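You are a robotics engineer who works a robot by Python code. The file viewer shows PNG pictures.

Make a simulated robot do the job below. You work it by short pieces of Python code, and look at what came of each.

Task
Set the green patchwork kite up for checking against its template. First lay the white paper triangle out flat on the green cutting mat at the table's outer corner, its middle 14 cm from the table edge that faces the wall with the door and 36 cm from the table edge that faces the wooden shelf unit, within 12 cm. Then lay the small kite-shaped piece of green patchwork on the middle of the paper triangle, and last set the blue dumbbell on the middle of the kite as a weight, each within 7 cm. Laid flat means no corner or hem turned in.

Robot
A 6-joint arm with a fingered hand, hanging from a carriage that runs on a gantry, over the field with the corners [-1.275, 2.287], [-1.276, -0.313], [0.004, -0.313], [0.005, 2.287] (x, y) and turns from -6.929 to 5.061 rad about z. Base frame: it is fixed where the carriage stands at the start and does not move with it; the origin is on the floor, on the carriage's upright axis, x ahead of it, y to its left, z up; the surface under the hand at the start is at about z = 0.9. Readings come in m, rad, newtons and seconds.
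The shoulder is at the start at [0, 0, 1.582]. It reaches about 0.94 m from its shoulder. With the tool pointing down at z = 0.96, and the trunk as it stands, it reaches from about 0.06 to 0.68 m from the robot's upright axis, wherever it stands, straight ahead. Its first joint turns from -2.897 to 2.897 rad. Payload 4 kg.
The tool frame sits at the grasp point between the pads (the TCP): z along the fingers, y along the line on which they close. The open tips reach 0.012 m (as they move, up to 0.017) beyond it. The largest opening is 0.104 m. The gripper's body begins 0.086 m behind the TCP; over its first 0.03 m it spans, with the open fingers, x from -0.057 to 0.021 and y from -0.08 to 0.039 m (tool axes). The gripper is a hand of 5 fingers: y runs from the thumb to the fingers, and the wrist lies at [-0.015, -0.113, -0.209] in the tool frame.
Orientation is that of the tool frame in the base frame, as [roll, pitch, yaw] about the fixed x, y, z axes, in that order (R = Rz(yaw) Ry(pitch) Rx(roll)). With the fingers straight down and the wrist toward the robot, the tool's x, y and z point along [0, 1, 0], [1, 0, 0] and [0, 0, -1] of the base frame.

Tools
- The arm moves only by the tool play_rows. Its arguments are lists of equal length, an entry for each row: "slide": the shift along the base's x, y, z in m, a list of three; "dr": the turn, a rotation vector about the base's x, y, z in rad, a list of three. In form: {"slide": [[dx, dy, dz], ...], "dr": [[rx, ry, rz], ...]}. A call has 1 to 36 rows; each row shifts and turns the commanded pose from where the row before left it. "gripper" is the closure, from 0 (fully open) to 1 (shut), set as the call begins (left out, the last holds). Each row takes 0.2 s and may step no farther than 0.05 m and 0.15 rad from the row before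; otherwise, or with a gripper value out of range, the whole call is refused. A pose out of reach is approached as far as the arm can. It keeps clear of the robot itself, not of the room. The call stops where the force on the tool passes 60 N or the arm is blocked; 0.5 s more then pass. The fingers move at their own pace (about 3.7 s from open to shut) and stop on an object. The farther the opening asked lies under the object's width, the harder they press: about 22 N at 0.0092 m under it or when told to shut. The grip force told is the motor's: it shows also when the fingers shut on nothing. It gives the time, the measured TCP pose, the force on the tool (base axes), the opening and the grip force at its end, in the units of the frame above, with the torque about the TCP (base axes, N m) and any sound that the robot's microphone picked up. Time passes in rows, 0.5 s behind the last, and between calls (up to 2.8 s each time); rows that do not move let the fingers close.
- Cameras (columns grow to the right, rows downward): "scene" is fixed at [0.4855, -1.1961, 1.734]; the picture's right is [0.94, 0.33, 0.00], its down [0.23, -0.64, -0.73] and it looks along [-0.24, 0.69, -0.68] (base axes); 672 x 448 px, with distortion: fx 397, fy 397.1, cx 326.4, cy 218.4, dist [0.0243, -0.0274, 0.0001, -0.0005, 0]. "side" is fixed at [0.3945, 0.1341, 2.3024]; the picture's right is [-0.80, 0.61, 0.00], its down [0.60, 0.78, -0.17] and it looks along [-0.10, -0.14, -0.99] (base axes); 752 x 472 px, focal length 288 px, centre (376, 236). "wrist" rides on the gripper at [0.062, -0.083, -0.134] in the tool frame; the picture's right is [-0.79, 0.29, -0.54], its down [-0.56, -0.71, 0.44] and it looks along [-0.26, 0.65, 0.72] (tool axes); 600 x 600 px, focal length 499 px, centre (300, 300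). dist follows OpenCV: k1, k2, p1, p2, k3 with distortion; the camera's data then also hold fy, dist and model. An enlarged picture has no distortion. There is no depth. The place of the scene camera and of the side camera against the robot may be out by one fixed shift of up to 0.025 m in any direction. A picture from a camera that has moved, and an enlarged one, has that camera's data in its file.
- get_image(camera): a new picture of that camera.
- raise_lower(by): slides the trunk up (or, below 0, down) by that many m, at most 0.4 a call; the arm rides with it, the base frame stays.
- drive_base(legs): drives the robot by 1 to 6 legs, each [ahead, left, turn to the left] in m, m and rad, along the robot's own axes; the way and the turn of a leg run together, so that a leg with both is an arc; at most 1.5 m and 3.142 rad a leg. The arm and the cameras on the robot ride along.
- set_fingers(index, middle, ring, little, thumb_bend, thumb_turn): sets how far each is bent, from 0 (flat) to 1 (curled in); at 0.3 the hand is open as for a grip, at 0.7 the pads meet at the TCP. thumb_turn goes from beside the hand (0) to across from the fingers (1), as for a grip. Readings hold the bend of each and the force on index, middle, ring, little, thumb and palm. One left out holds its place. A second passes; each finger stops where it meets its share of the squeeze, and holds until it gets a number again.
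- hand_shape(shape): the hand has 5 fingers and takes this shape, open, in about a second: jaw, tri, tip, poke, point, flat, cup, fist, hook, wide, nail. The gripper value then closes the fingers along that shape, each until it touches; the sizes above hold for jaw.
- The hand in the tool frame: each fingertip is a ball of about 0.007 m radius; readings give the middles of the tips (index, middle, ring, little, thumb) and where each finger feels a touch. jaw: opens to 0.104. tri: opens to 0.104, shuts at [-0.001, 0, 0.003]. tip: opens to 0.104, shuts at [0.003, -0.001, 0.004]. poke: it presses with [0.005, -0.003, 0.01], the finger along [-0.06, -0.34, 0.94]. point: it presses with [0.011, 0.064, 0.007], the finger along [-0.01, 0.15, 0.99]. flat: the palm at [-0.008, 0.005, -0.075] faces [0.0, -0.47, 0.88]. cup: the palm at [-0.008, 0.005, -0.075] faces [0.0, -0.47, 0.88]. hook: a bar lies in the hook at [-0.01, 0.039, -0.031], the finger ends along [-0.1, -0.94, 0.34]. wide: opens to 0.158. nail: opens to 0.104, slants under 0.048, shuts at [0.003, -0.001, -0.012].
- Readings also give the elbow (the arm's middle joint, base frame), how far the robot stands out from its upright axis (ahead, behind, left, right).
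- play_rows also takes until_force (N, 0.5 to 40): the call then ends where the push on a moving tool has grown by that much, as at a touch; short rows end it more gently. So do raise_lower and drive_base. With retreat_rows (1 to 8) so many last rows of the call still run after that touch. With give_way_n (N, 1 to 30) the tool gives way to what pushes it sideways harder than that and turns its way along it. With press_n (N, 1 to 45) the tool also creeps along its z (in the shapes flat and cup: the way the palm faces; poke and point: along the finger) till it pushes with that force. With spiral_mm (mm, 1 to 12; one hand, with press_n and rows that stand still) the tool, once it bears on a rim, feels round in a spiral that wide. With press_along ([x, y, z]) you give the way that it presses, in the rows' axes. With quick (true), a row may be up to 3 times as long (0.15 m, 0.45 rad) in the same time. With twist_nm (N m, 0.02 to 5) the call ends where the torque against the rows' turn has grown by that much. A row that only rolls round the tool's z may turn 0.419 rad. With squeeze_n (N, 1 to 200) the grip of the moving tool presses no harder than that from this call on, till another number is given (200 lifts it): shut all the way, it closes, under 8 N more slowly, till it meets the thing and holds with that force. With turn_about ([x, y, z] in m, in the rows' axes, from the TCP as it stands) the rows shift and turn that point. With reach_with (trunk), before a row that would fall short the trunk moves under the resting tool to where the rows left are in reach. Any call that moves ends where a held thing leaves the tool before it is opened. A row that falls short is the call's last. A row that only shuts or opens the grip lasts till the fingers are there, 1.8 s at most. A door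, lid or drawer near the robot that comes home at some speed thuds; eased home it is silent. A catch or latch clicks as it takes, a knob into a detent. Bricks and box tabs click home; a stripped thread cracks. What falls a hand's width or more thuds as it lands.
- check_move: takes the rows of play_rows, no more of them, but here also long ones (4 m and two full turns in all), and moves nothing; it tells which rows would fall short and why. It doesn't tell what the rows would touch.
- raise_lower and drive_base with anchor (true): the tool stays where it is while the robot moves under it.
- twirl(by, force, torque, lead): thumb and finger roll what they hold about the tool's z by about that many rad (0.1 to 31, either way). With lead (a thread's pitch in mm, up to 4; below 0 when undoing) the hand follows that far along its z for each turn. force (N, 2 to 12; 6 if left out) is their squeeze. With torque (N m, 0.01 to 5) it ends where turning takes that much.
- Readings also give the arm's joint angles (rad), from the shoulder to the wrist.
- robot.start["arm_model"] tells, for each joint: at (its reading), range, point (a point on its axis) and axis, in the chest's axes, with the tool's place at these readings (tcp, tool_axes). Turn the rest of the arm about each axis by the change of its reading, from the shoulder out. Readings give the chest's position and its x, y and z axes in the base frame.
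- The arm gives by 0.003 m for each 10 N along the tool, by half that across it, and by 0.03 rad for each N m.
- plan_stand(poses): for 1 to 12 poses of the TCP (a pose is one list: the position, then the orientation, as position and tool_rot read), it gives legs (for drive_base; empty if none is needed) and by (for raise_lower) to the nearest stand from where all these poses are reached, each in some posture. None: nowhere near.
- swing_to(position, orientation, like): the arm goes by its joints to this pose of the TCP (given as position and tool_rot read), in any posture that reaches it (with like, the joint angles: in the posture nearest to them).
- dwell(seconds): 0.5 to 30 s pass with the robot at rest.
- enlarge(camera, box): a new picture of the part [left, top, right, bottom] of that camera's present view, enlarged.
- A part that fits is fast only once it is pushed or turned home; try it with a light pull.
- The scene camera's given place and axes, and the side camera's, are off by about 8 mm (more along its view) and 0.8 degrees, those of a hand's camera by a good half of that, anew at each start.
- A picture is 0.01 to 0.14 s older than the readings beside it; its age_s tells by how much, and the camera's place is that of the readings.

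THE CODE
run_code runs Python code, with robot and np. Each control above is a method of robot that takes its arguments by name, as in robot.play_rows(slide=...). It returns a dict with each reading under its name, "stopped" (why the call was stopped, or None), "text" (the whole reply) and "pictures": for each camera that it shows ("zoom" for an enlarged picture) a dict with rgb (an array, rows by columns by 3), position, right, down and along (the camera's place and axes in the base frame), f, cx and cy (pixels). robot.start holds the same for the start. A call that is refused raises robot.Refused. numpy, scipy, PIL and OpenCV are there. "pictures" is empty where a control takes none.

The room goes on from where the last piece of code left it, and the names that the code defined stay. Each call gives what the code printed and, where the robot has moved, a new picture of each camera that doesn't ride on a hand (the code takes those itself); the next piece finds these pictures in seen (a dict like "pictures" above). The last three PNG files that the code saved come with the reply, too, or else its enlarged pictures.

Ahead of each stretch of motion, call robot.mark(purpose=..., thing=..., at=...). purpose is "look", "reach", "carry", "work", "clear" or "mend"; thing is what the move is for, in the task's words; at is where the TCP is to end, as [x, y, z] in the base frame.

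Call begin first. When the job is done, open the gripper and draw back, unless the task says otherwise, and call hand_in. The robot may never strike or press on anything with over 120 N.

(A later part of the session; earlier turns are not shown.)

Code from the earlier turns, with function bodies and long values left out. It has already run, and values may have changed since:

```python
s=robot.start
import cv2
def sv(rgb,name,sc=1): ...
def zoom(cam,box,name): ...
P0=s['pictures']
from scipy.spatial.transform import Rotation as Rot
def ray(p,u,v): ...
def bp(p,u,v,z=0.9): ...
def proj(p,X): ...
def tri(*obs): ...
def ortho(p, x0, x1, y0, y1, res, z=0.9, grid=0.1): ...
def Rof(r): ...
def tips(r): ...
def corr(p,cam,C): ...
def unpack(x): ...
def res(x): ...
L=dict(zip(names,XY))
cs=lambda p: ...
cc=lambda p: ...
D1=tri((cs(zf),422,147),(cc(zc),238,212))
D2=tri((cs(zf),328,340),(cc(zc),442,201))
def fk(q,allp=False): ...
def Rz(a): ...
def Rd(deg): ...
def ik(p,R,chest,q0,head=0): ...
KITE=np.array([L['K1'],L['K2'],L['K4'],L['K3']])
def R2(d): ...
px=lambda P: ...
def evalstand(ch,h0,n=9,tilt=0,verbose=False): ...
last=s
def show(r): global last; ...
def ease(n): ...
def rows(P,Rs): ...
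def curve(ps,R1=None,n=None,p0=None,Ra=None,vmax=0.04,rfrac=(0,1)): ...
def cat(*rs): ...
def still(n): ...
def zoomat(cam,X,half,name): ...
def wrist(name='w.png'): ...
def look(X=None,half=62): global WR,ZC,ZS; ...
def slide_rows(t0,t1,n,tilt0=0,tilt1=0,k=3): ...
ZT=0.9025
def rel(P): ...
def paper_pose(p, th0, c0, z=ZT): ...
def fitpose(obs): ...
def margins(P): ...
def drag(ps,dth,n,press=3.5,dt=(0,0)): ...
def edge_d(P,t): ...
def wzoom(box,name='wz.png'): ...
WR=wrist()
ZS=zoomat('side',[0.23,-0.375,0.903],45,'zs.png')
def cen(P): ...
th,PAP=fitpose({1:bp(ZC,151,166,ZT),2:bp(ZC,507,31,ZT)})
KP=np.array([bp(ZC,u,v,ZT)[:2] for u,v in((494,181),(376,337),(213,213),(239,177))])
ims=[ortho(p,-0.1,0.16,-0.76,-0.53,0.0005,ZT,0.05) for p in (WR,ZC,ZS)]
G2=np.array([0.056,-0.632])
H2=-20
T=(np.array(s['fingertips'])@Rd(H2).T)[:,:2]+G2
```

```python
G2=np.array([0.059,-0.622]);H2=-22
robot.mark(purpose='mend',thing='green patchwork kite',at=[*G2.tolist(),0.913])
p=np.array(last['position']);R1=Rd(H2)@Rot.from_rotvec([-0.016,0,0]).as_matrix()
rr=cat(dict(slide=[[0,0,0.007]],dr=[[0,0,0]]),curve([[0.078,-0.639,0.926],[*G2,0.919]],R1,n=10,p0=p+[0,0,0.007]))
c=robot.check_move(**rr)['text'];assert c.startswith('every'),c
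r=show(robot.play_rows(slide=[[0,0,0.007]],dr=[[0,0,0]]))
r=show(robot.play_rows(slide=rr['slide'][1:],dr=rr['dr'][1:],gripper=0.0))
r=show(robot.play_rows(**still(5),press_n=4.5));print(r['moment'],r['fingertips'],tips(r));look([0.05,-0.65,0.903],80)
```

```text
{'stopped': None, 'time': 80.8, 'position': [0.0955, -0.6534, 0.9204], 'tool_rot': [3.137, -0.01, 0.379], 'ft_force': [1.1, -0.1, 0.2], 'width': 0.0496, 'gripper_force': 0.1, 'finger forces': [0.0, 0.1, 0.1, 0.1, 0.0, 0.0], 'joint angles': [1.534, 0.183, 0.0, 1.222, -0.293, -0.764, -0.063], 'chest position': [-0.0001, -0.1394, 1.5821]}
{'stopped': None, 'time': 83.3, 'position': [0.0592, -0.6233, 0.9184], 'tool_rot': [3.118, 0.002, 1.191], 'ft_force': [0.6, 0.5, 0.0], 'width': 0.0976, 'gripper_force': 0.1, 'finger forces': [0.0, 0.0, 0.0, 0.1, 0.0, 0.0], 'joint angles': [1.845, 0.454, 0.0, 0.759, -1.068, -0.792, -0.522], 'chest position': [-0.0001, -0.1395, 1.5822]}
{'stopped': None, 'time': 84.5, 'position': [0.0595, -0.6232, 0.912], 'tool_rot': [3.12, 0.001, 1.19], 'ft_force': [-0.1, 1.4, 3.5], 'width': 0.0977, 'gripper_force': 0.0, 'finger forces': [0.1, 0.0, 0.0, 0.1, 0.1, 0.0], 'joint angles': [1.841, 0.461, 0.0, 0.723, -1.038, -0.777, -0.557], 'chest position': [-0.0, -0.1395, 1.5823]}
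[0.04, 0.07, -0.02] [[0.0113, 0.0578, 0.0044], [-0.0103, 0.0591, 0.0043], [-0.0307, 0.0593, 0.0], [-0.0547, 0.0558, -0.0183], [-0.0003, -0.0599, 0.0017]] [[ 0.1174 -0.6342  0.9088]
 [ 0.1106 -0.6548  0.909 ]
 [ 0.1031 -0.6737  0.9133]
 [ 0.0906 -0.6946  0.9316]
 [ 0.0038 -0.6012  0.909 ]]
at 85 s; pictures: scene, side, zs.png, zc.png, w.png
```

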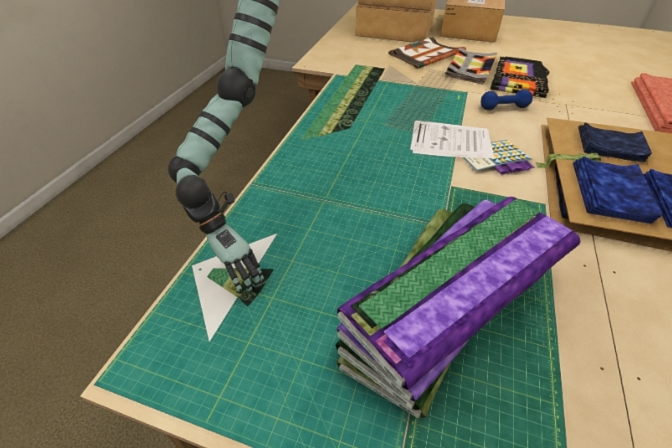

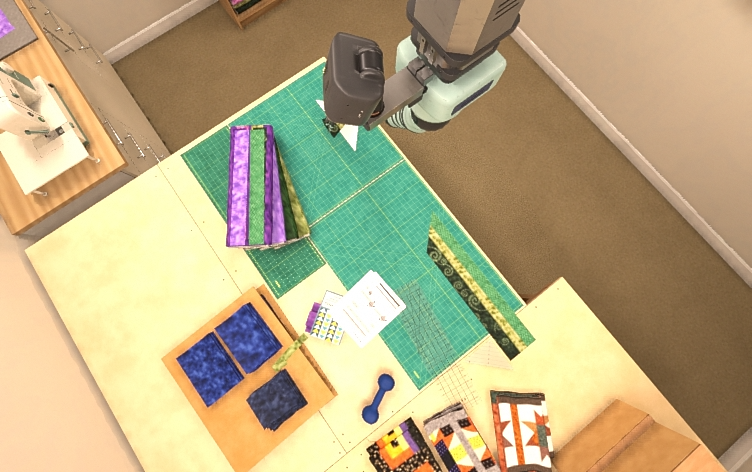

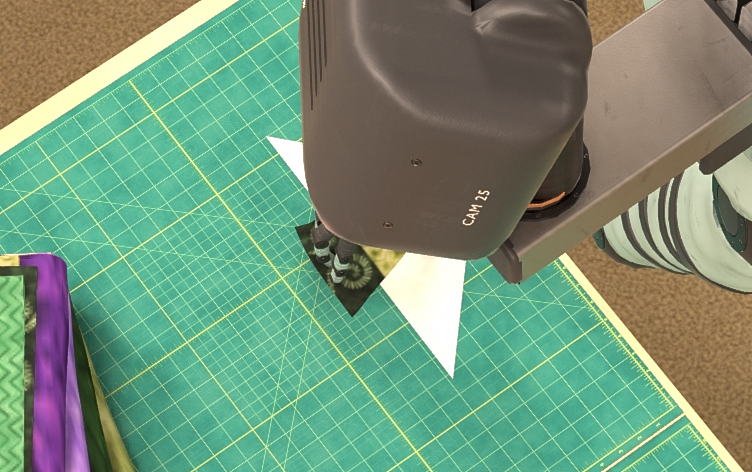

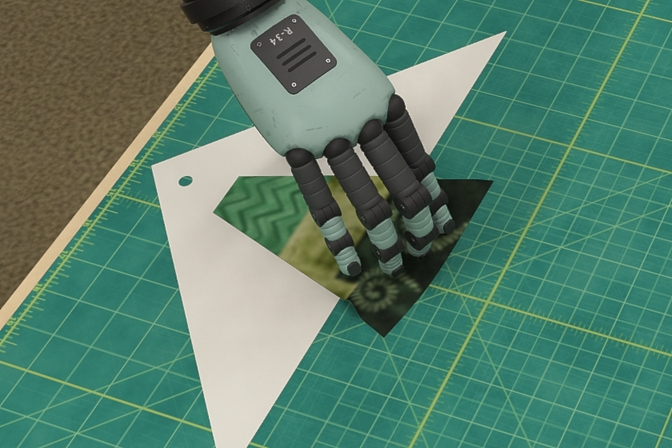

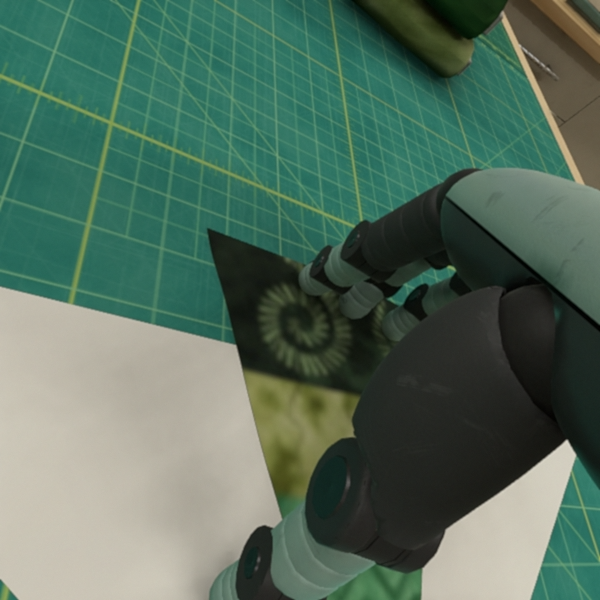

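```python
robot.mark(purpose='carry',thing='green patchwork kite',at=[0.061,-0.622,0.913])
r=show(robot.play_rows(slide=[[0.0005,0.0003,0]]*4,dr=[[0,0,-0.024]]*4,gripper=0.25,press_n=5));print(r['moment'],r['fingertips'],tips(r));look([0.05,-0.65,0.903],80)
```

```text
{'stopped': None, 'time': 86.1, 'position': [0.0595, -0.6235, 0.9132], 'tool_rot': [3.124, 0.004, 1.095], 'ft_force': [-1.4, -0.5, 5.1], 'width': 0.0774, 'gripper_force': 0.0, 'finger forces': [0.1, 0.1, 0.0, 0.0, 0.0, 0.0], 'joint angles': [1.833, 0.396, 0.0, 0.845, -1.004, -0.778, -0.468], 'chest position': [-0.0002, -0.1397, 1.5821]}
[0.06, 0.23, 0.05] [[0.0092, 0.0464, 0.0034], [-0.0092, 0.0458, 0.0047], [-0.0297, 0.0455, -0.0004], [-0.0529, 0.0459, -0.0142], [-0.0007, -0.0479, 0.0025]] [[ 0.105  -0.6366  0.9106]
 [ 0.0961 -0.6527  0.9093]
 [ 0.0863 -0.6707  0.9145]
 [ 0.0759 -0.6914  0.9284]
 [ 0.0166 -0.6022  0.9099]]
at 86 s; pictures: scene, side, zs.png, zc.png, w.png
```

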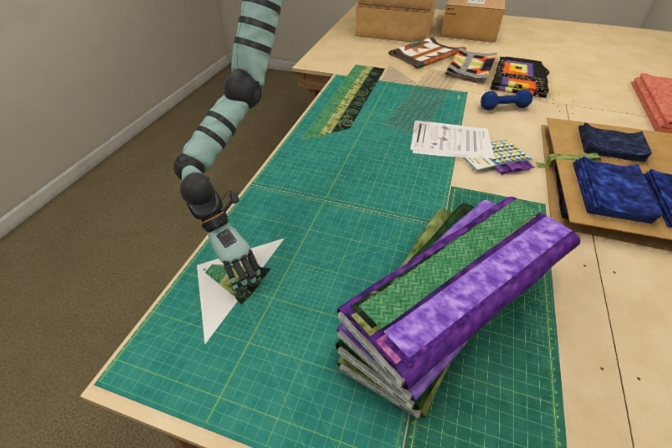

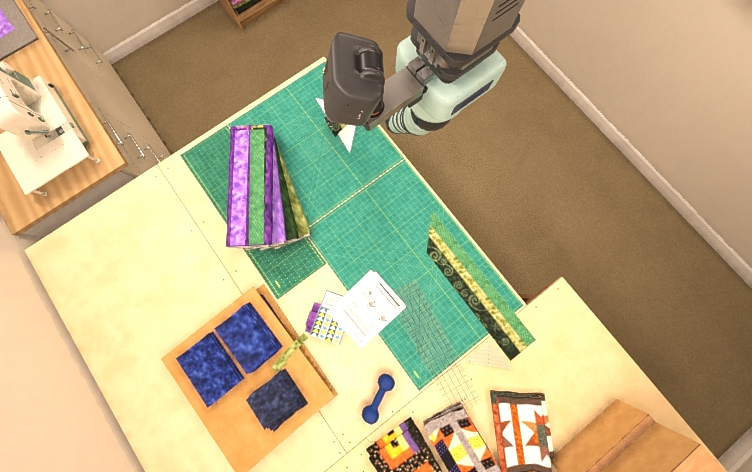

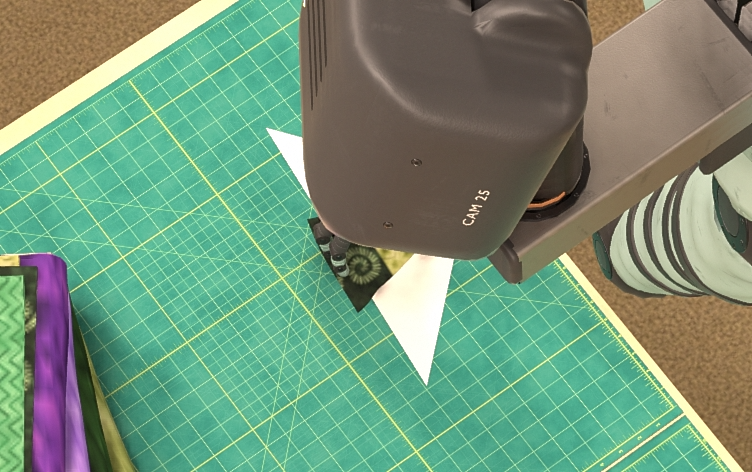

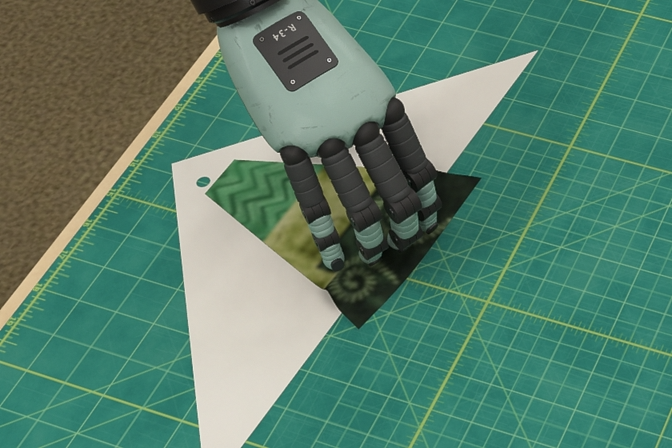

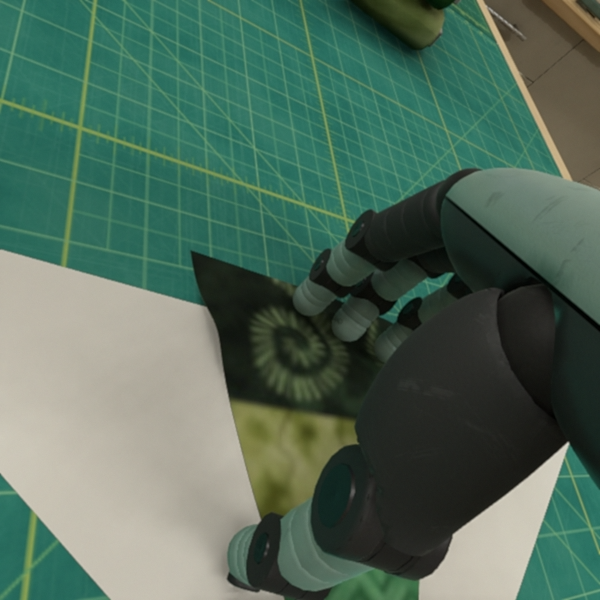

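```python
th,PAP=fitpose({1:bp(ZC,172,163,ZT),2:bp(ZC,538,51,ZT)});print(th,PAP,PAP.mean(0),PAP.mean(0)-L['corner'])
KP=np.array([bp(ZC,u,v,ZT)[:2] for u,v in((481,178),(358,329),(205,194),(234,159))]);print(KP,cen(KP))
DC=(D1[0]+D2[0])/2;DA=np.degrees(np.arctan2(*(D2[0]-D1[0])[1::-1]));print(DC,DA)
HD=DA-90;GD=DC+Rd(HD)@[0.011,0,0];GD[2]=0.915
for cz in (1.58,1.52,1.47,1.42,1.37):
    o=[]
    for by in (0.55,0.65,0.75,0.85,0.95,1.05):
        ms=[]
        for z in (0.915,1.0):
            q,e,m=ik([GD[0],GD[1],z],Rd(HD),np.array([0,by,cz]),np.array([0.1,0.5,0,1.0,0.8,-0.8,0.0]));ms.append(round(float(m if e<1e-3 else -e),2))
        o.append((by,ms))
    print(cz,o)
print(robot.plan_stand(poses=[[*GD.tolist(),np.pi,0,np.radians(DA)],[GD[0],GD[1],1.0,np.pi,0,np.radians(DA)]])['text'])
```

```text
85.12689401894852 [[ 0.073  -0.8317]
 [-0.0722 -0.6393]
 [ 0.1078 -0.4729]] [ 0.0362 -0.648 ] [0.1422 0.3667]
[[ 0.1185 -0.5865]
 [ 0.0989 -0.7127]
 [-0.039  -0.6545]
 [-0.0369 -0.6236]] (array([ 0.0503, -0.6452]), np.float64(0.011626090670570258))
[0.6794 0.5387 0.9368] 25.481245683570858
1.58 [(0.55, [-0.08, -0.04]), (0.65, [-0.08, -0.04]), (0.75, [-0.08, -0.04]), (0.85, [-0.1, -0.06]), (0.95, [-0.13, -0.08]), (1.05, [-0.17, -0.12])]
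1.52 [(0.55, [-0.05, -0.02]), (0.65, [-0.05, -0.02]), (0.75, [-0.05, -0.02]), (0.85, [-0.07, -0.03]), (0.95, [-0.1, -0.06]), (1.05, [-0.14, -0.1])]
1.47 [(0.55, [-0.03, -0.01]), (0.65, [-0.03, -0.0]), (0.75, [-0.03, -0.0]), (0.85, [-0.05, -0.02]), (0.95, [-0.07, -0.04]), (1.05, [-0.11, -0.08])]
1.42 [(0.55, [-0.02, 0.0]), (0.65, [-0.01, 0.35]), (0.75, [-0.01, 0.39]), (0.85, [-0.03, -0.01]), (0.95, [-0.06, -0.03]), (1.05, [-0.09, -0.07])]
1.37 [(0.55, [-0.01, 0.19]), (0.65, [0.22, 0.18]), (0.75, [0.16, 0.34]), (0.85, [-0.01, 0.28]), (0.95, [-0.04, -0.02]), (1.05, [-0.08, -0.06])]
legs: [[0.0, 0.675, 0.0]]
by: -0.3
at 86 s; pictures: scene, side
```

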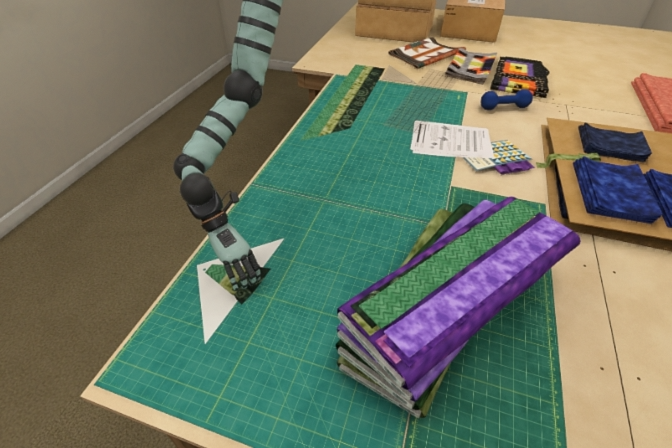

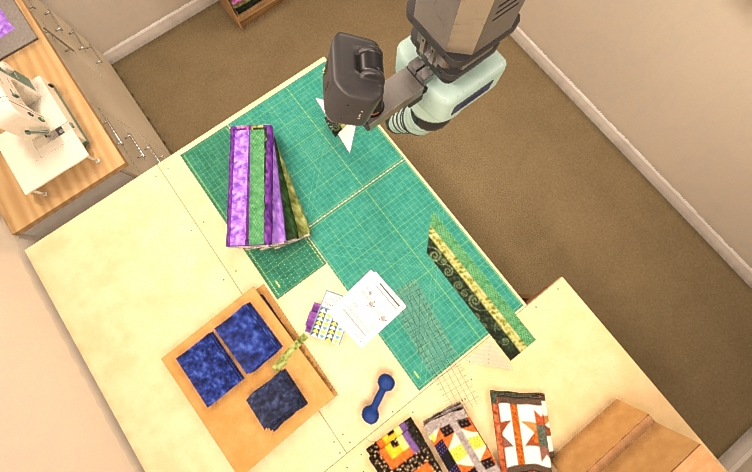

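```python
for cz in (1.38,1.36,1.34,1.32):
    for by in (0.68,0.73,0.78):
        o=[]
        for z in (0.915,0.99):
            q,e,m=ik([GD[0],GD[1],z],Rd(HD),np.array([0,by,cz]),np.array([0.1,0.5,0,1.0,0.8,-0.8,0.0]));o.append((q.round(2).tolist(),round(e,3),round(fk(q,True)[2][3][2]+cz,3)))
        print(cz,by,o)
```

```text
1.38 0.68 [([-0.03, 1.1, 0.0, 0.19, 0.88, -0.77, 0.37], np.float64(0.0), np.float64(1.243)), ([-0.05, 1.08, 0.0, 0.5, 1.19, -0.93, -0.01], np.float64(0.0), np.float64(1.235))]
1.38 0.73 [([0.06, 1.14, 0.0, 0.11, 0.78, -0.73, 0.38], np.float64(0.001), np.float64(1.256)), ([0.03, 1.07, 0.0, 0.51, 1.11, -0.93, -0.02], np.float64(0.0), np.float64(1.234))]
1.38 0.78 [([0.14, 1.13, 0.0, 0.13, 0.72, -0.71, 0.35], np.float64(0.005), np.float64(1.254)), ([0.12, 1.09, 0.0, 0.46, 0.99, -0.92, 0.02], np.float64(0.0), np.float64(1.241))]
1.36 0.68 [([-0.04, 1.06, 0.0, 0.35, 0.99, -0.85, 0.23], np.float64(0.0), np.float64(1.208)), ([-0.05, 1.1, 0.0, 0.53, 1.25, -0.94, -0.09], np.float64(0.0), np.float64(1.222))]
1.36 0.73 [([0.05, 1.07, 0.0, 0.34, 0.91, -0.83, 0.22], np.float64(0.0), np.float64(1.211)), ([0.03, 1.09, 0.0, 0.53, 1.17, -0.95, -0.09], np.float64(0.0), np.float64(1.221))]
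1.36 0.78 [([0.14, 1.15, 0.0, 0.14, 0.76, -0.75, 0.31], np.float64(0.0), np.float64(1.242)), ([0.11, 1.11, 0.0, 0.5, 1.05, -0.94, -0.05], np.float64(0.0), np.float64(1.226))]
1.34 0.68 [([-0.04, 1.05, 0.0, 0.43, 1.07, -0.89, 0.13], np.float64(0.0), np.float64(1.187)), ([-0.06, 1.12, 0.0, 0.54, 1.31, -0.96, -0.15], np.float64(0.0), np.float64(1.211))]
1.34 0.73 [([0.04, 1.06, 0.0, 0.42, 0.99, -0.88, 0.13], np.float64(0.0), np.float64(1.188)), ([0.03, 1.12, 0.0, 0.55, 1.23, -0.96, -0.16], np.float64(0.0), np.float64(1.209))]
1.34 0.78 [([0.13, 1.09, 0.0, 0.35, 0.87, -0.85, 0.17], np.float64(0.0), np.float64(1.2)), ([0.11, 1.13, 0.0, 0.52, 1.11, -0.96, -0.12], np.float64(0.0), np.float64(1.214))]
1.32 0.68 [([-0.05, 1.06, 0.0, 0.48, 1.14, -0.91, 0.05], np.float64(0.0), np.float64(1.17)), ([-0.06, 1.15, 0.0, 0.55, 1.36, -0.96, -0.22], np.float64(0.0), np.float64(1.202))]
1.32 0.73 [([0.04, 1.06, 0.0, 0.48, 1.06, -0.91, 0.04], np.float64(0.0), np.float64(1.17)), ([0.03, 1.15, 0.0, 0.56, 1.28, -0.98, -0.22], np.float64(0.0), np.float64(1.2))]
1.32 0.78 [([0.12, 1.09, 0.0, 0.43, 0.94, -0.89, 0.08], np.float64(0.0), np.float64(1.179)), ([0.11, 1.16, 0.0, 0.53, 1.17, -0.98, -0.18], np.float64(0.0), np.float64(1.204))]
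at 86 s; pictures: none, as the robot has not moved
```

```python
p=np.array(last['position'])
robot.mark(purpose='clear',thing='green patchwork kite',at=[0.11,-0.59,1.02])
rr=cat(dict(slide=[[0,0,0.004],[0,0,0.010]],dr=[[0,0,0]]*2),curve([[0.11,-0.59,1.02]],Rd(HD),n=7,p0=p+[0,0,0.014]))
c=robot.check_move(**rr)['text'];assert c.startswith('every'),c
r=show(robot.play_rows(**rr))
robot.mark(purpose='reach',thing='blue dumbbell',at=GD.tolist())
r=show(robot.drive_base(legs=[[0,0.87,0]]));print(r['robot x, y, heading'])
ZS=zoomat('side',[0.04,-0.65,0.903],63,'zs.png');ZC=zoomat('scene',[0.04,-0.66,0.903],90,'zc.png')
sv(np.hstack([ortho(p,-0.12,0.16,-0.85,-0.45,0.0005,ZT,0.05) for p in (ZC,ZS)]),'o1.png')
```

```text
{'stopped': None, 'time': 88.3, 'position': [0.111, -0.5875, 1.0179], 'tool_rot': [3.137, -0.005, 0.442], 'ft_force': [-0.2, -0.8, -0.1], 'width': 0.076, 'gripper_force': 0.0, 'finger forces': [0.0, 0.0, 0.1, 0.0, 0.0, 0.0], 'joint angles': [1.557, 0.003, 0.0, 1.752, -0.574, -1.082, 0.173], 'chest position': [-0.0, -0.1394, 1.5822]}
{'stopped': None, 'time': 92.8, 'position': [0.1111, 0.2848, 1.0172], 'tool_rot': [3.137, -0.002, 0.474], 'ft_force': [-0.2, 0.3, 0.0], 'width': 0.076, 'gripper_force': 0.0, 'finger forces': [0.1, 0.0, 0.0, 0.0, 0.0, 0.1], 'joint angles': [1.559, 0.003, 0.0, 1.751, -0.574, -1.082, 0.171], 'chest position': [-0.0133, 0.7263, 1.5823]}
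[-0.0132, 0.7277, 0.034]
at 93 s; pictures: scene, side, zs.png, zc.png, o1.png
```

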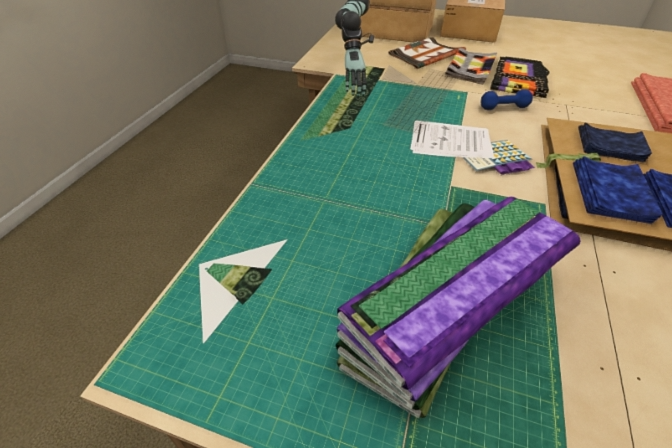

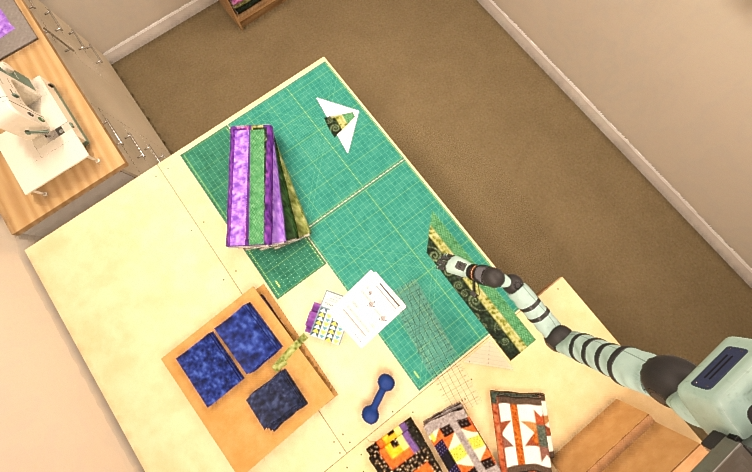

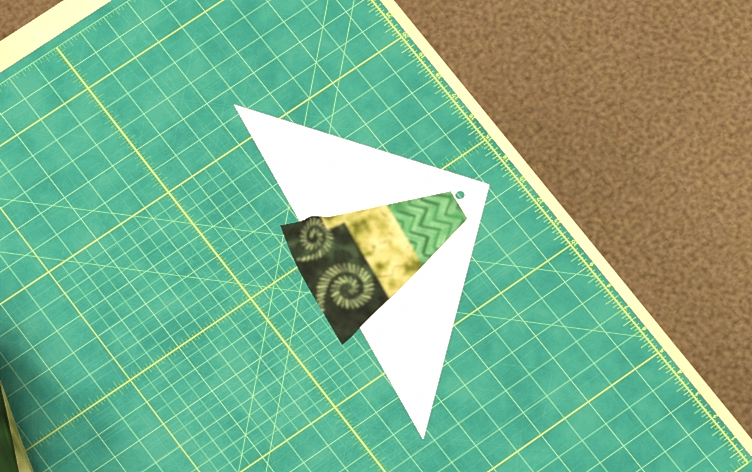

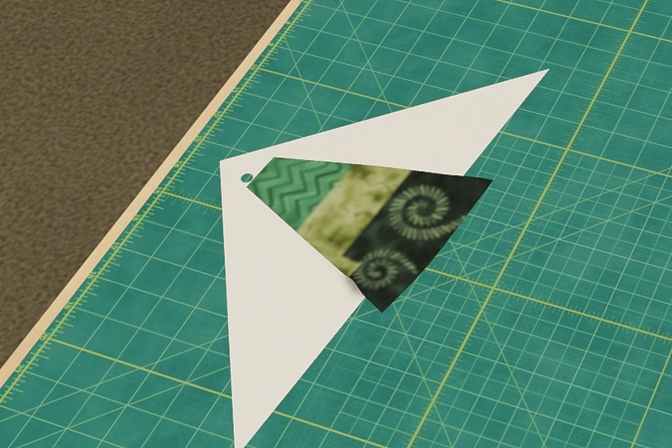

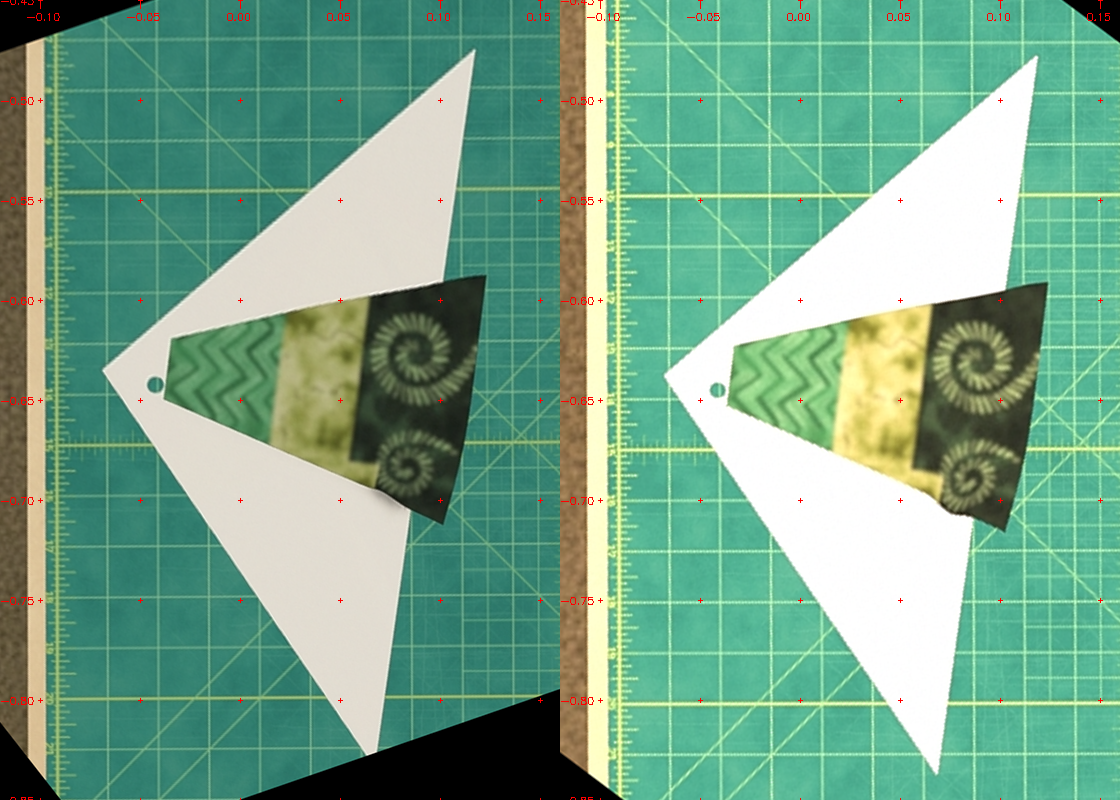

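```python
PAP=np.array([bp(ZS,u,v,ZT)[:2] for u,v in((234,104),(490,185),(423,439))])
KP=np.array([(bp(ZS,*a,ZT)[:2]+bp(ZC,*b,ZT)[:2])/2 for a,b in(((342,345),(492,180)),((281,227),(382,313)),((450,191),(246,187)),((466,218),(274,157)))]);print(PAP,PAP.mean(0)-L['corner'],KP,cen(KP),PAP.mean(0))
cx,cy,_=last['chest position']
for cz in (1.35,1.33,1.31,1.29):
    o=[]
    for z in (0.915,0.99,1.02):
        q,e,m=ik([GD[0]+0.004,GD[1],z],Rd(HD),np.array([cx,cy,cz]),np.array([0.1,0.5,0,1.0,0.8,-0.8,0.0]),0.034);o.append((q.round(2).tolist(),round(float(e),3)))
    print(cz,o)
```

```text
[[ 0.0679 -0.8367]
 [-0.0683 -0.6361]
 [ 0.1183 -0.4772]] [0.1453 0.3646] [[ 0.1232 -0.5888]
 [ 0.1022 -0.7129]
 [-0.0374 -0.6512]
 [-0.0334 -0.6211]] (array([ 0.0537, -0.6449]), np.float64(0.011599427874617249)) [ 0.0393 -0.65  ]
1.35 [([0.08, 1.19, 0.0, 0.1, 0.8, -0.75, 0.36], 0.006), ([0.06, 1.2, 0.0, 0.34, 1.05, -0.91, 0.06], 0.0), ([0.06, 1.23, 0.0, 0.37, 1.14, -0.94, -0.04], 0.0)]
1.33 [([0.08, 1.22, 0.0, 0.09, 0.83, -0.77, 0.33], 0.002), ([0.06, 1.21, 0.0, 0.36, 1.11, -0.93, -0.01], 0.0), ([0.06, 1.25, 0.0, 0.38, 1.18, -0.95, -0.1], 0.0)]
1.31 [([0.07, 1.2, 0.0, 0.21, 0.92, -0.84, 0.22], 0.0), ([0.06, 1.24, 0.0, 0.38, 1.16, -0.95, -0.07], 0.0), ([0.05, 1.29, 0.0, 0.38, 1.23, -0.96, -0.15], 0.0)]
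1.29 [([0.07, 1.19, 0.0, 0.3, 1.0, -0.88, 0.11], 0.0), ([0.06, 1.27, 0.0, 0.38, 1.21, -0.96, -0.13], 0.0), ([0.05, 1.32, 0.0, 0.37, 1.26, -0.97, -0.19], 0.0)]
at 93 s; pictures: none, as the robot has not moved
```

```python
for pm,hd in (([0.62,0.51,1.06],-55),([0.64,0.52,1.10],-58),([0.66,0.53,1.13],-62)):
    q=np.array([0.1,0.5,0,1.0,0.8,-0.8,0.0]);o=[]
    for cz in (1.582,1.5,1.42,1.35,1.29):
        q,e,m=ik(pm,Rd(hd),np.array([cx,cy,cz]),q,0.034);o.append((cz,round(float(q[3]),2),round(float(q[4]),2),round(float(e),3)))
    print(pm,hd,o)
for z in (1.16,1.19,1.22): print(z,ik([0.68,0.54,z],Rd(HD),np.array([cx,cy,1.582]),q,0.034))
```

```text
[0.62, 0.51, 1.06] -55 [(1.582, 0.84, 0.79, 0.0), (1.5, 1.02, 1.09, 0.0), (1.42, 1.07, 1.42, 0.0), (1.35, 0.96, 1.47, 0.027), (1.29, 0.7, 1.47, 0.046)]
[0.64, 0.52, 1.1] -58 [(1.582, 0.77, 0.92, 0.0), (1.5, 0.91, 1.21, 0.0), (1.42, 0.92, 1.47, 0.003), (1.35, 0.7, 1.47, 0.027), (1.29, 0.45, 1.47, 0.035)]
[0.66, 0.53, 1.13] -62 [(1.582, 0.6, 0.98, 0.0), (1.5, 0.73, 1.25, 0.0), (1.42, 0.72, 1.47, 0.001), (1.35, 0.5, 1.47, 0.016), (1.29, 0.31, 1.47, 0.017)]
1.16 (array([ 0.0754,  1.0843,  0.    ,  0.3727,  0.9632, -0.8657,  0.1555]), np.float64(5.717778019520186e-13), np.float64(0.33781434112808206))
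1.19 (array([ 0.0686,  1.0929,  0.    ,  0.4577,  1.0681, -0.9155,  0.0294]), np.float64(1.891186921843932e-11), np.float64(0.39796155429847335))
1.22 (array([ 0.0636,  1.1207,  0.    ,  0.5022,  1.1605, -0.9473, -0.0794]), np.float64(5.141315758302082e-09), np.float64(0.30557236509888264))
at 93 s; pictures: none, as the robot has not moved
```

```python
rr=curve([[0.45,0.40,1.10],[GD[0],GD[1],1.275]],Rd(HD),vmax=0.046)
c=robot.check_move(**rr)['text'];print(c,len(rr['slide']));assert c.startswith('every'),c
r=show(robot.play_rows(**rr,gripper=0.05))
assert r['stopped'] is None and abs(r['position'][2]-1.275)<0.01
r=show(robot.raise_lower(by=-0.282));print(r['text'])
look(DC,56)
```

```text
every row is in reach
fingertips at the last pose, as now bent (base frame): [[0.717, 0.504, 1.271], [0.699, 0.496, 1.271], [0.681, 0.487, 1.275], [0.66, 0.477, 1.289], [0.668, 0.584, 1.272]] 23
{'stopped': None, 'time': 97.7, 'position': [0.6896, 0.5416, 1.2748], 'tool_rot': [3.137, -0.003, 0.445], 'ft_force': [0.0, 0.1, 0.5], 'width': 0.0972, 'gripper_force': 0.1, 'finger forces': [0.0, 0.1, 0.0, 0.1, 0.0, 0.1], 'joint angles': [0.052, 1.23, 0.0, 0.445, 1.23, -0.962, -0.159], 'chest position': [-0.0132, 0.7258, 1.5823]}
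{'stopped': None, 'time': 102.2, 'position': [0.689, 0.5399, 0.9932], 'tool_rot': [3.137, -0.003, 0.445], 'ft_force': [-0.4, 0.0, 0.0], 'width': 0.0972, 'gripper_force': 0.2, 'finger forces': [0.0, 0.1, 0.0, 0.1, 0.0, 0.0], 'joint angles': [0.056, 1.23, 0.0, 0.447, 1.23, -0.963, -0.162], 'chest position': [-0.0134, 0.7263, 1.3006]}
time: 102.2
position: [0.689, 0.5399, 0.9932]
tool_rot: [3.137, -0.003, 0.445]
ft_force: [-0.4, 0.0, 0.0]
moment: [0.0, 0.0, 0.0]
width: 0.0972
gripper_force: 0.2
shape: jaw
bend: [0.32, 0.32, 0.32, 0.32, 0.33, 0.98]
finger forces: [0.0, 0.1, 0.0, 0.1, 0.0, 0.0]
fingertips: [[0.0108, 0.0538, 0.004], [-0.0098, 0.0551, 0.0044], [-0.0317, 0.057, -0.0003], [-0.0543, 0.0526, -0.0172], [-0.0004, -0.0573, 0.0022]]
joint angles: [0.056, 1.23, 0.0, 0.447, 1.23, -0.963, -0.162]
elbow: [0.3545, 0.7197, 1.2096]
trunk travel left (down, up): [-0.25, 0.348]
robot x, y, heading: [-0.0132, 0.7272, 0.034]
stands out: [0.739, 0.094, 0.094, 0.287]
chest position: [-0.0134, 0.7263, 1.3006]
chest axes: [[0.9996, 0.0294, 0.0], [-0.0294, 0.9996, 0.0], [0.0, 0.0, 1.0]]
at 102 s; pictures: scene, side, zs.png, zc.png, w.png
```

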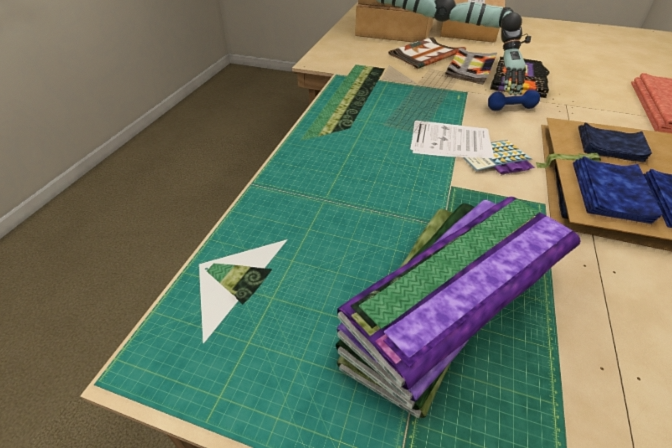

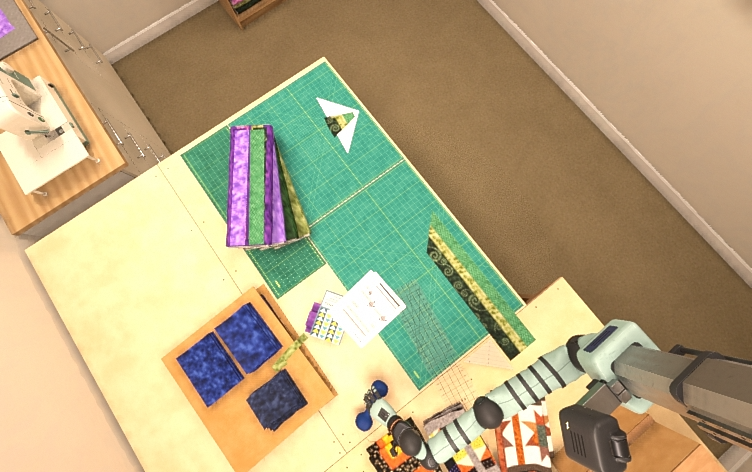

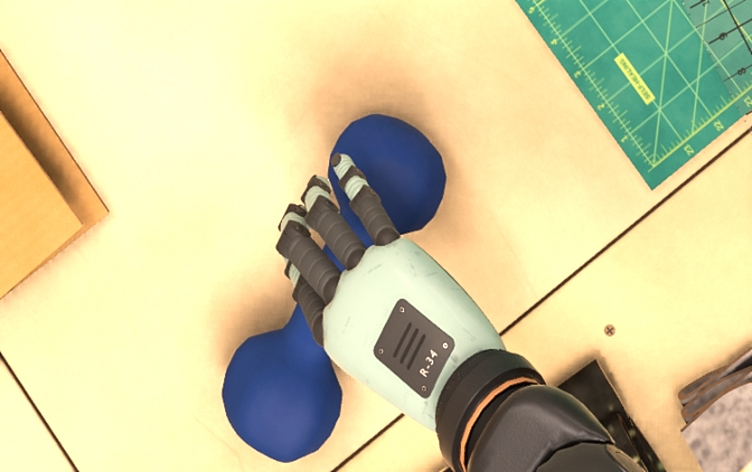

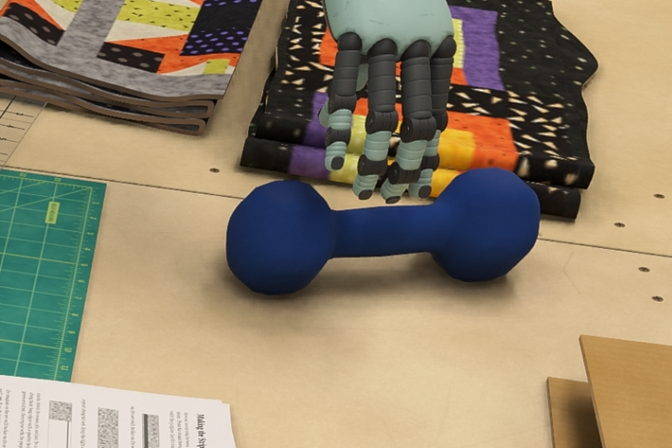

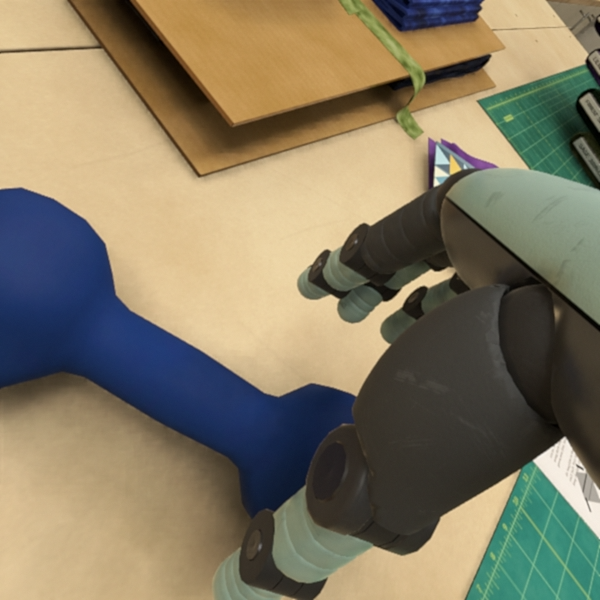

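```python
def tool(X): return (np.array(X)-np.array(last['position']))@Rof(last)
for z in (0.932,0.937):
    H=[bp(WR,u,v,z) for u,v in((130,309),(92,381),(268,394),(229,459))]
    print(z,[tool(h) for h in H],np.mean(H,0))
im=np.ascontiguousarray(WR['rgb']).copy()
for D in (D1[0],D2[0]):
    c=proj(WR,D);d=(D-WR['position']);n=d/np.linalg.norm(d);a=np.cross(n,[0,0,1]);a/=np.linalg.norm(a);b=np.cross(n,a)
    cv2.polylines(im,[proj(WR,[D+0.0365*(a*np.cos(t)+b*np.sin(t)) for t in np.linspace(0,6.28,40)]).astype(np.int32)],True,(255,255,0),1)
cv2.polylines(im,[proj(WR,[D1[0],D2[0]]).astype(np.int32)],False,(255,255,0),1);sv(im,'w.png',1.3)
print(proj(ZC,tips(last)).round(0),proj(ZS,tips(last)).round(0))
```

```text
0.932 [array([0.0663, 0.034 , 0.0616]), array([ 0.0623, -0.0026,  0.0614]), array([-0.0084,  0.0344,  0.0613]), array([-0.0026, -0.0027,  0.0612])] [0.7226 0.5381 0.932 ]
0.937 [array([0.0663, 0.031 , 0.0565]), array([ 0.0624, -0.0047,  0.0564]), array([-0.0065,  0.0314,  0.0563]), array([-0.0009, -0.0047,  0.0562])] [0.7223 0.5408 0.937 ]
[[431. 191.]
 [402. 195.]
 [374. 191.]
 [346. 166.]
 [342. 118.]] [[282. 257.]
 [296. 224.]
 [310. 192.]
 [333. 171.]
 [450. 333.]]
at 102 s; pictures: w.png
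```

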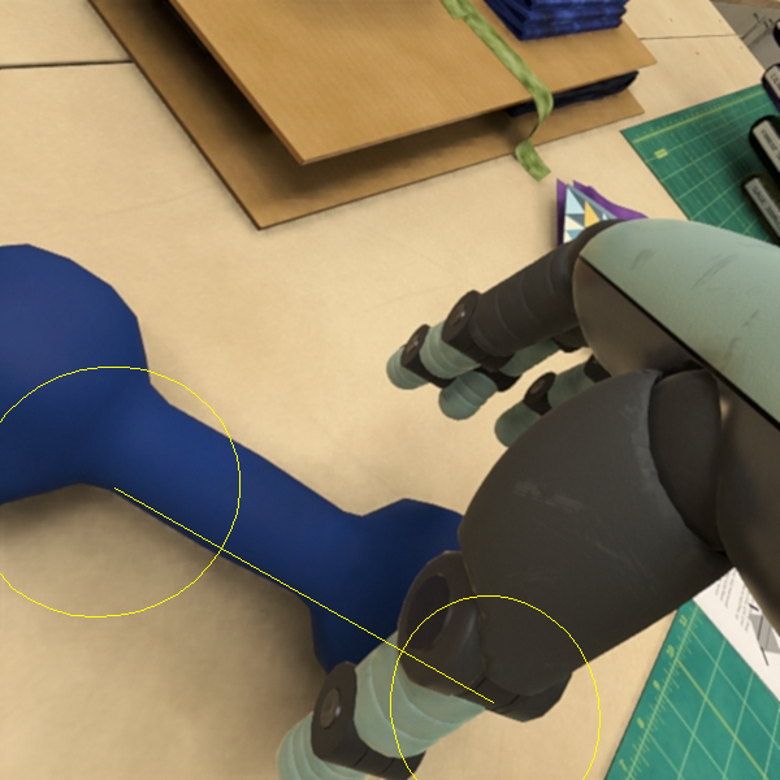

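```python
D1n=tri((ZS,387,175),(ZC,281,237));D2n=tri((ZS,282,396),(ZC,485,225));print(D1n,D2n,D1n[0]-D1[0],D2n[0]-D2[0])
DCn=(D1n[0]+D2n[0])/2;DAn=np.degrees(np.arctan2(*(D2n[0]-D1n[0])[1::-1]));print(DCn,DAn,tool(DCn))
a=robot.get_image(camera='side')['pictures']['side']['rgb'];b=robot.get_image(camera='scene')['pictures']['scene']['rgb']
sv(np.clip(np.abs(a.astype(int)-P0['side']['rgb'])*3,0,255),'d1.png');sv(np.clip(np.abs(b.astype(int)-P0['scene']['rgb'])*3,0,255),'d2.png')
DC2=np.array([0.7215,0.5405,0.936])
for bx,by in ((-0.0134,0.726),(0.002,0.726),(0.002,0.66)):
  for lean in (0,8,15):
    for cz in (1.30,1.22):
        R=Rd(HD)@Rot.from_rotvec([np.radians(-lean),0,0]).as_matrix();g=DC2+R@[0.011,0,0.021]
        q,e,m=ik(g,R,np.array([bx,by,cz]),last['joint angles'],0.03);print(bx,by,lean,cz,q.round(2),round(e,3))
```

```text
(array([0.646, 0.51 , 0.938]), [np.float64(0.0051856243777104296), np.float64(0.0051856243777103446)]) (array([0.7789, 0.5754, 0.9377]), [np.float64(0.004473395392695946), np.float64(0.004473395392695953)]) [0.0334 0.0031 0.001 ] [0.0328 0.0049 0.001 ]
[0.7125 0.5427 0.9378] 26.227863936579336 [0.0222 0.0073 0.0555]
-0.0134 0.726 0 1.3 [ 0.08  1.27  0.    0.09  0.8  -0.78  0.32] 0.025
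-0.0134 0.726 0 1.22 [ 0.07  1.41  0.    0.04  0.9  -0.85  0.21] 0.017
-0.0134 0.726 8 1.3 [ 0.04  1.24  0.    0.11  0.89 -0.65  0.3 ] 0.021
-0.0134 0.726 8 1.22 [ 0.03  1.37  0.    0.07  0.98 -0.71  0.19] 0.012
-0.0134 0.726 15 1.3 [ 0.01  1.2   0.    0.12  0.95 -0.53  0.29] 0.021
-0.0134 0.726 15 1.22 [-0.    1.33  0.    0.09  1.04 -0.59  0.18] 0.009
0.002 0.726 0 1.3 [ 0.07  1.27  0.    0.08  0.83 -0.79  0.31] 0.013
0.002 0.726 0 1.22 [ 0.06  1.41  0.    0.03  0.94 -0.85  0.19] 0.006
0.002 0.726 8 1.3 [ 0.03  1.24  0.    0.1   0.92 -0.66  0.29] 0.01
0.002 0.726 8 1.22 [ 0.02  1.37  0.    0.06  1.02 -0.72  0.17] 0.001
0.002 0.726 15 1.3 [ 0.    1.2   0.    0.12  0.98 -0.54  0.28] 0.009
0.002 0.726 15 1.22 [-0.01  1.25  0.    0.28  1.14 -0.65  0.05] 0.0
0.002 0.66 0 1.3 [-0.03  1.28  0.    0.06  0.91 -0.8   0.35] 0.013
0.002 0.66 0 1.22 [-0.04  1.41  0.    0.03  1.03 -0.87  0.2 ] 0.006
0.002 0.66 8 1.3 [-0.07  1.24  0.    0.08  0.99 -0.67  0.32] 0.012
0.002 0.66 8 1.22 [-0.08  1.38  0.    0.04  1.1  -0.72  0.2 ] 0.003
0.002 0.66 15 1.3 [-0.1   1.21  0.    0.1   1.06 -0.55  0.32] 0.013
0.002 0.66 15 1.22 [-0.11  1.34  0.    0.07  1.15 -0.61  0.19] 0.002
at 102 s; pictures: d1.png, d2.png
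```

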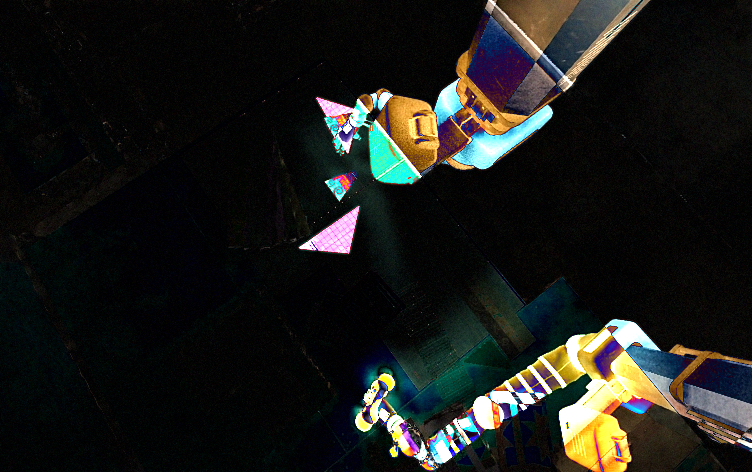

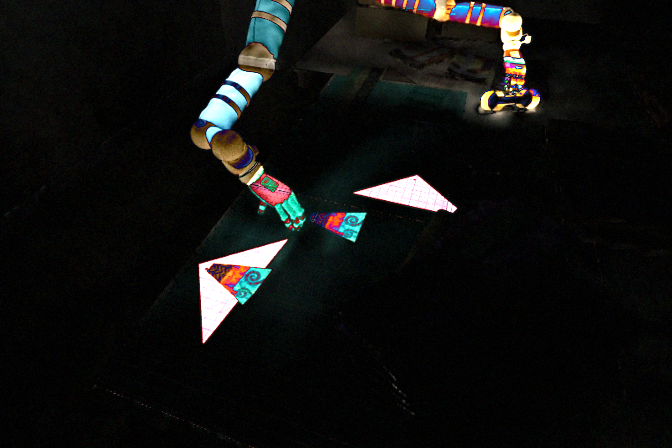

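```python
for sg in (1,-1):
    R=Rd(HD+0.5)@Rot.from_rotvec([0,sg*np.radians(8),0]).as_matrix();w=R@[-0.015,-0.113,-0.209];print(sg,w)
RG=Rd(HD+0.5)@Rot.from_rotvec([0,np.radians(8),0]).as_matrix()
GD=DC2+RG@[0.010,0,0.019];GD[2]=0.918;print(GD)
print(ik([GD[0],GD[1],0.992],RG,np.array(last['chest position']),last['joint angles'],0.0294))
rr=curve([[GD[0],GD[1],0.994]],RG,n=4)
c=robot.check_move(**rr)['text'];print(c);assert c.startswith('every'),c
robot.mark(purpose='reach',thing='blue dumbbell',at=GD.tolist())
r=show(robot.play_rows(**rr));look(DC2,56)
```

```text
1 [-0.089   0.0823  0.2049]
-1 [-0.0367  0.1078  0.2091]
[0.7328 0.546  0.918 ]
(array([ 0.0809,  1.2449,  0.    ,  0.3901,  0.952 , -0.9513,  0.1438]), np.float64(5.2582023412715723e-11), np.float64(0.355221104051603))
every row is in reach
fingertips at the last pose, as now bent (base frame): [[0.767, 0.504, 0.991], [0.749, 0.493, 0.988], [0.73, 0.483, 0.989], [0.706, 0.475, 1.003], [0.708, 0.599, 0.992]]
{'stopped': None, 'time': 103.5, 'position': [0.7336, 0.5455, 0.9942], 'tool_rot': [-3.139, -0.139, 0.454], 'ft_force': [-0.1, -0.3, -0.3], 'width': 0.0972, 'gripper_force': 0.1, 'finger forces': [0.0, 0.0, 0.0, 0.0, 0.0, 0.0], 'joint angles': [0.082, 1.25, 0.0, 0.389, 0.956, -0.956, 0.138], 'chest position': [-0.0132, 0.7262, 1.3009]}
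at 103 s; pictures: scene, side, zs.png, zc.png, w.png
```

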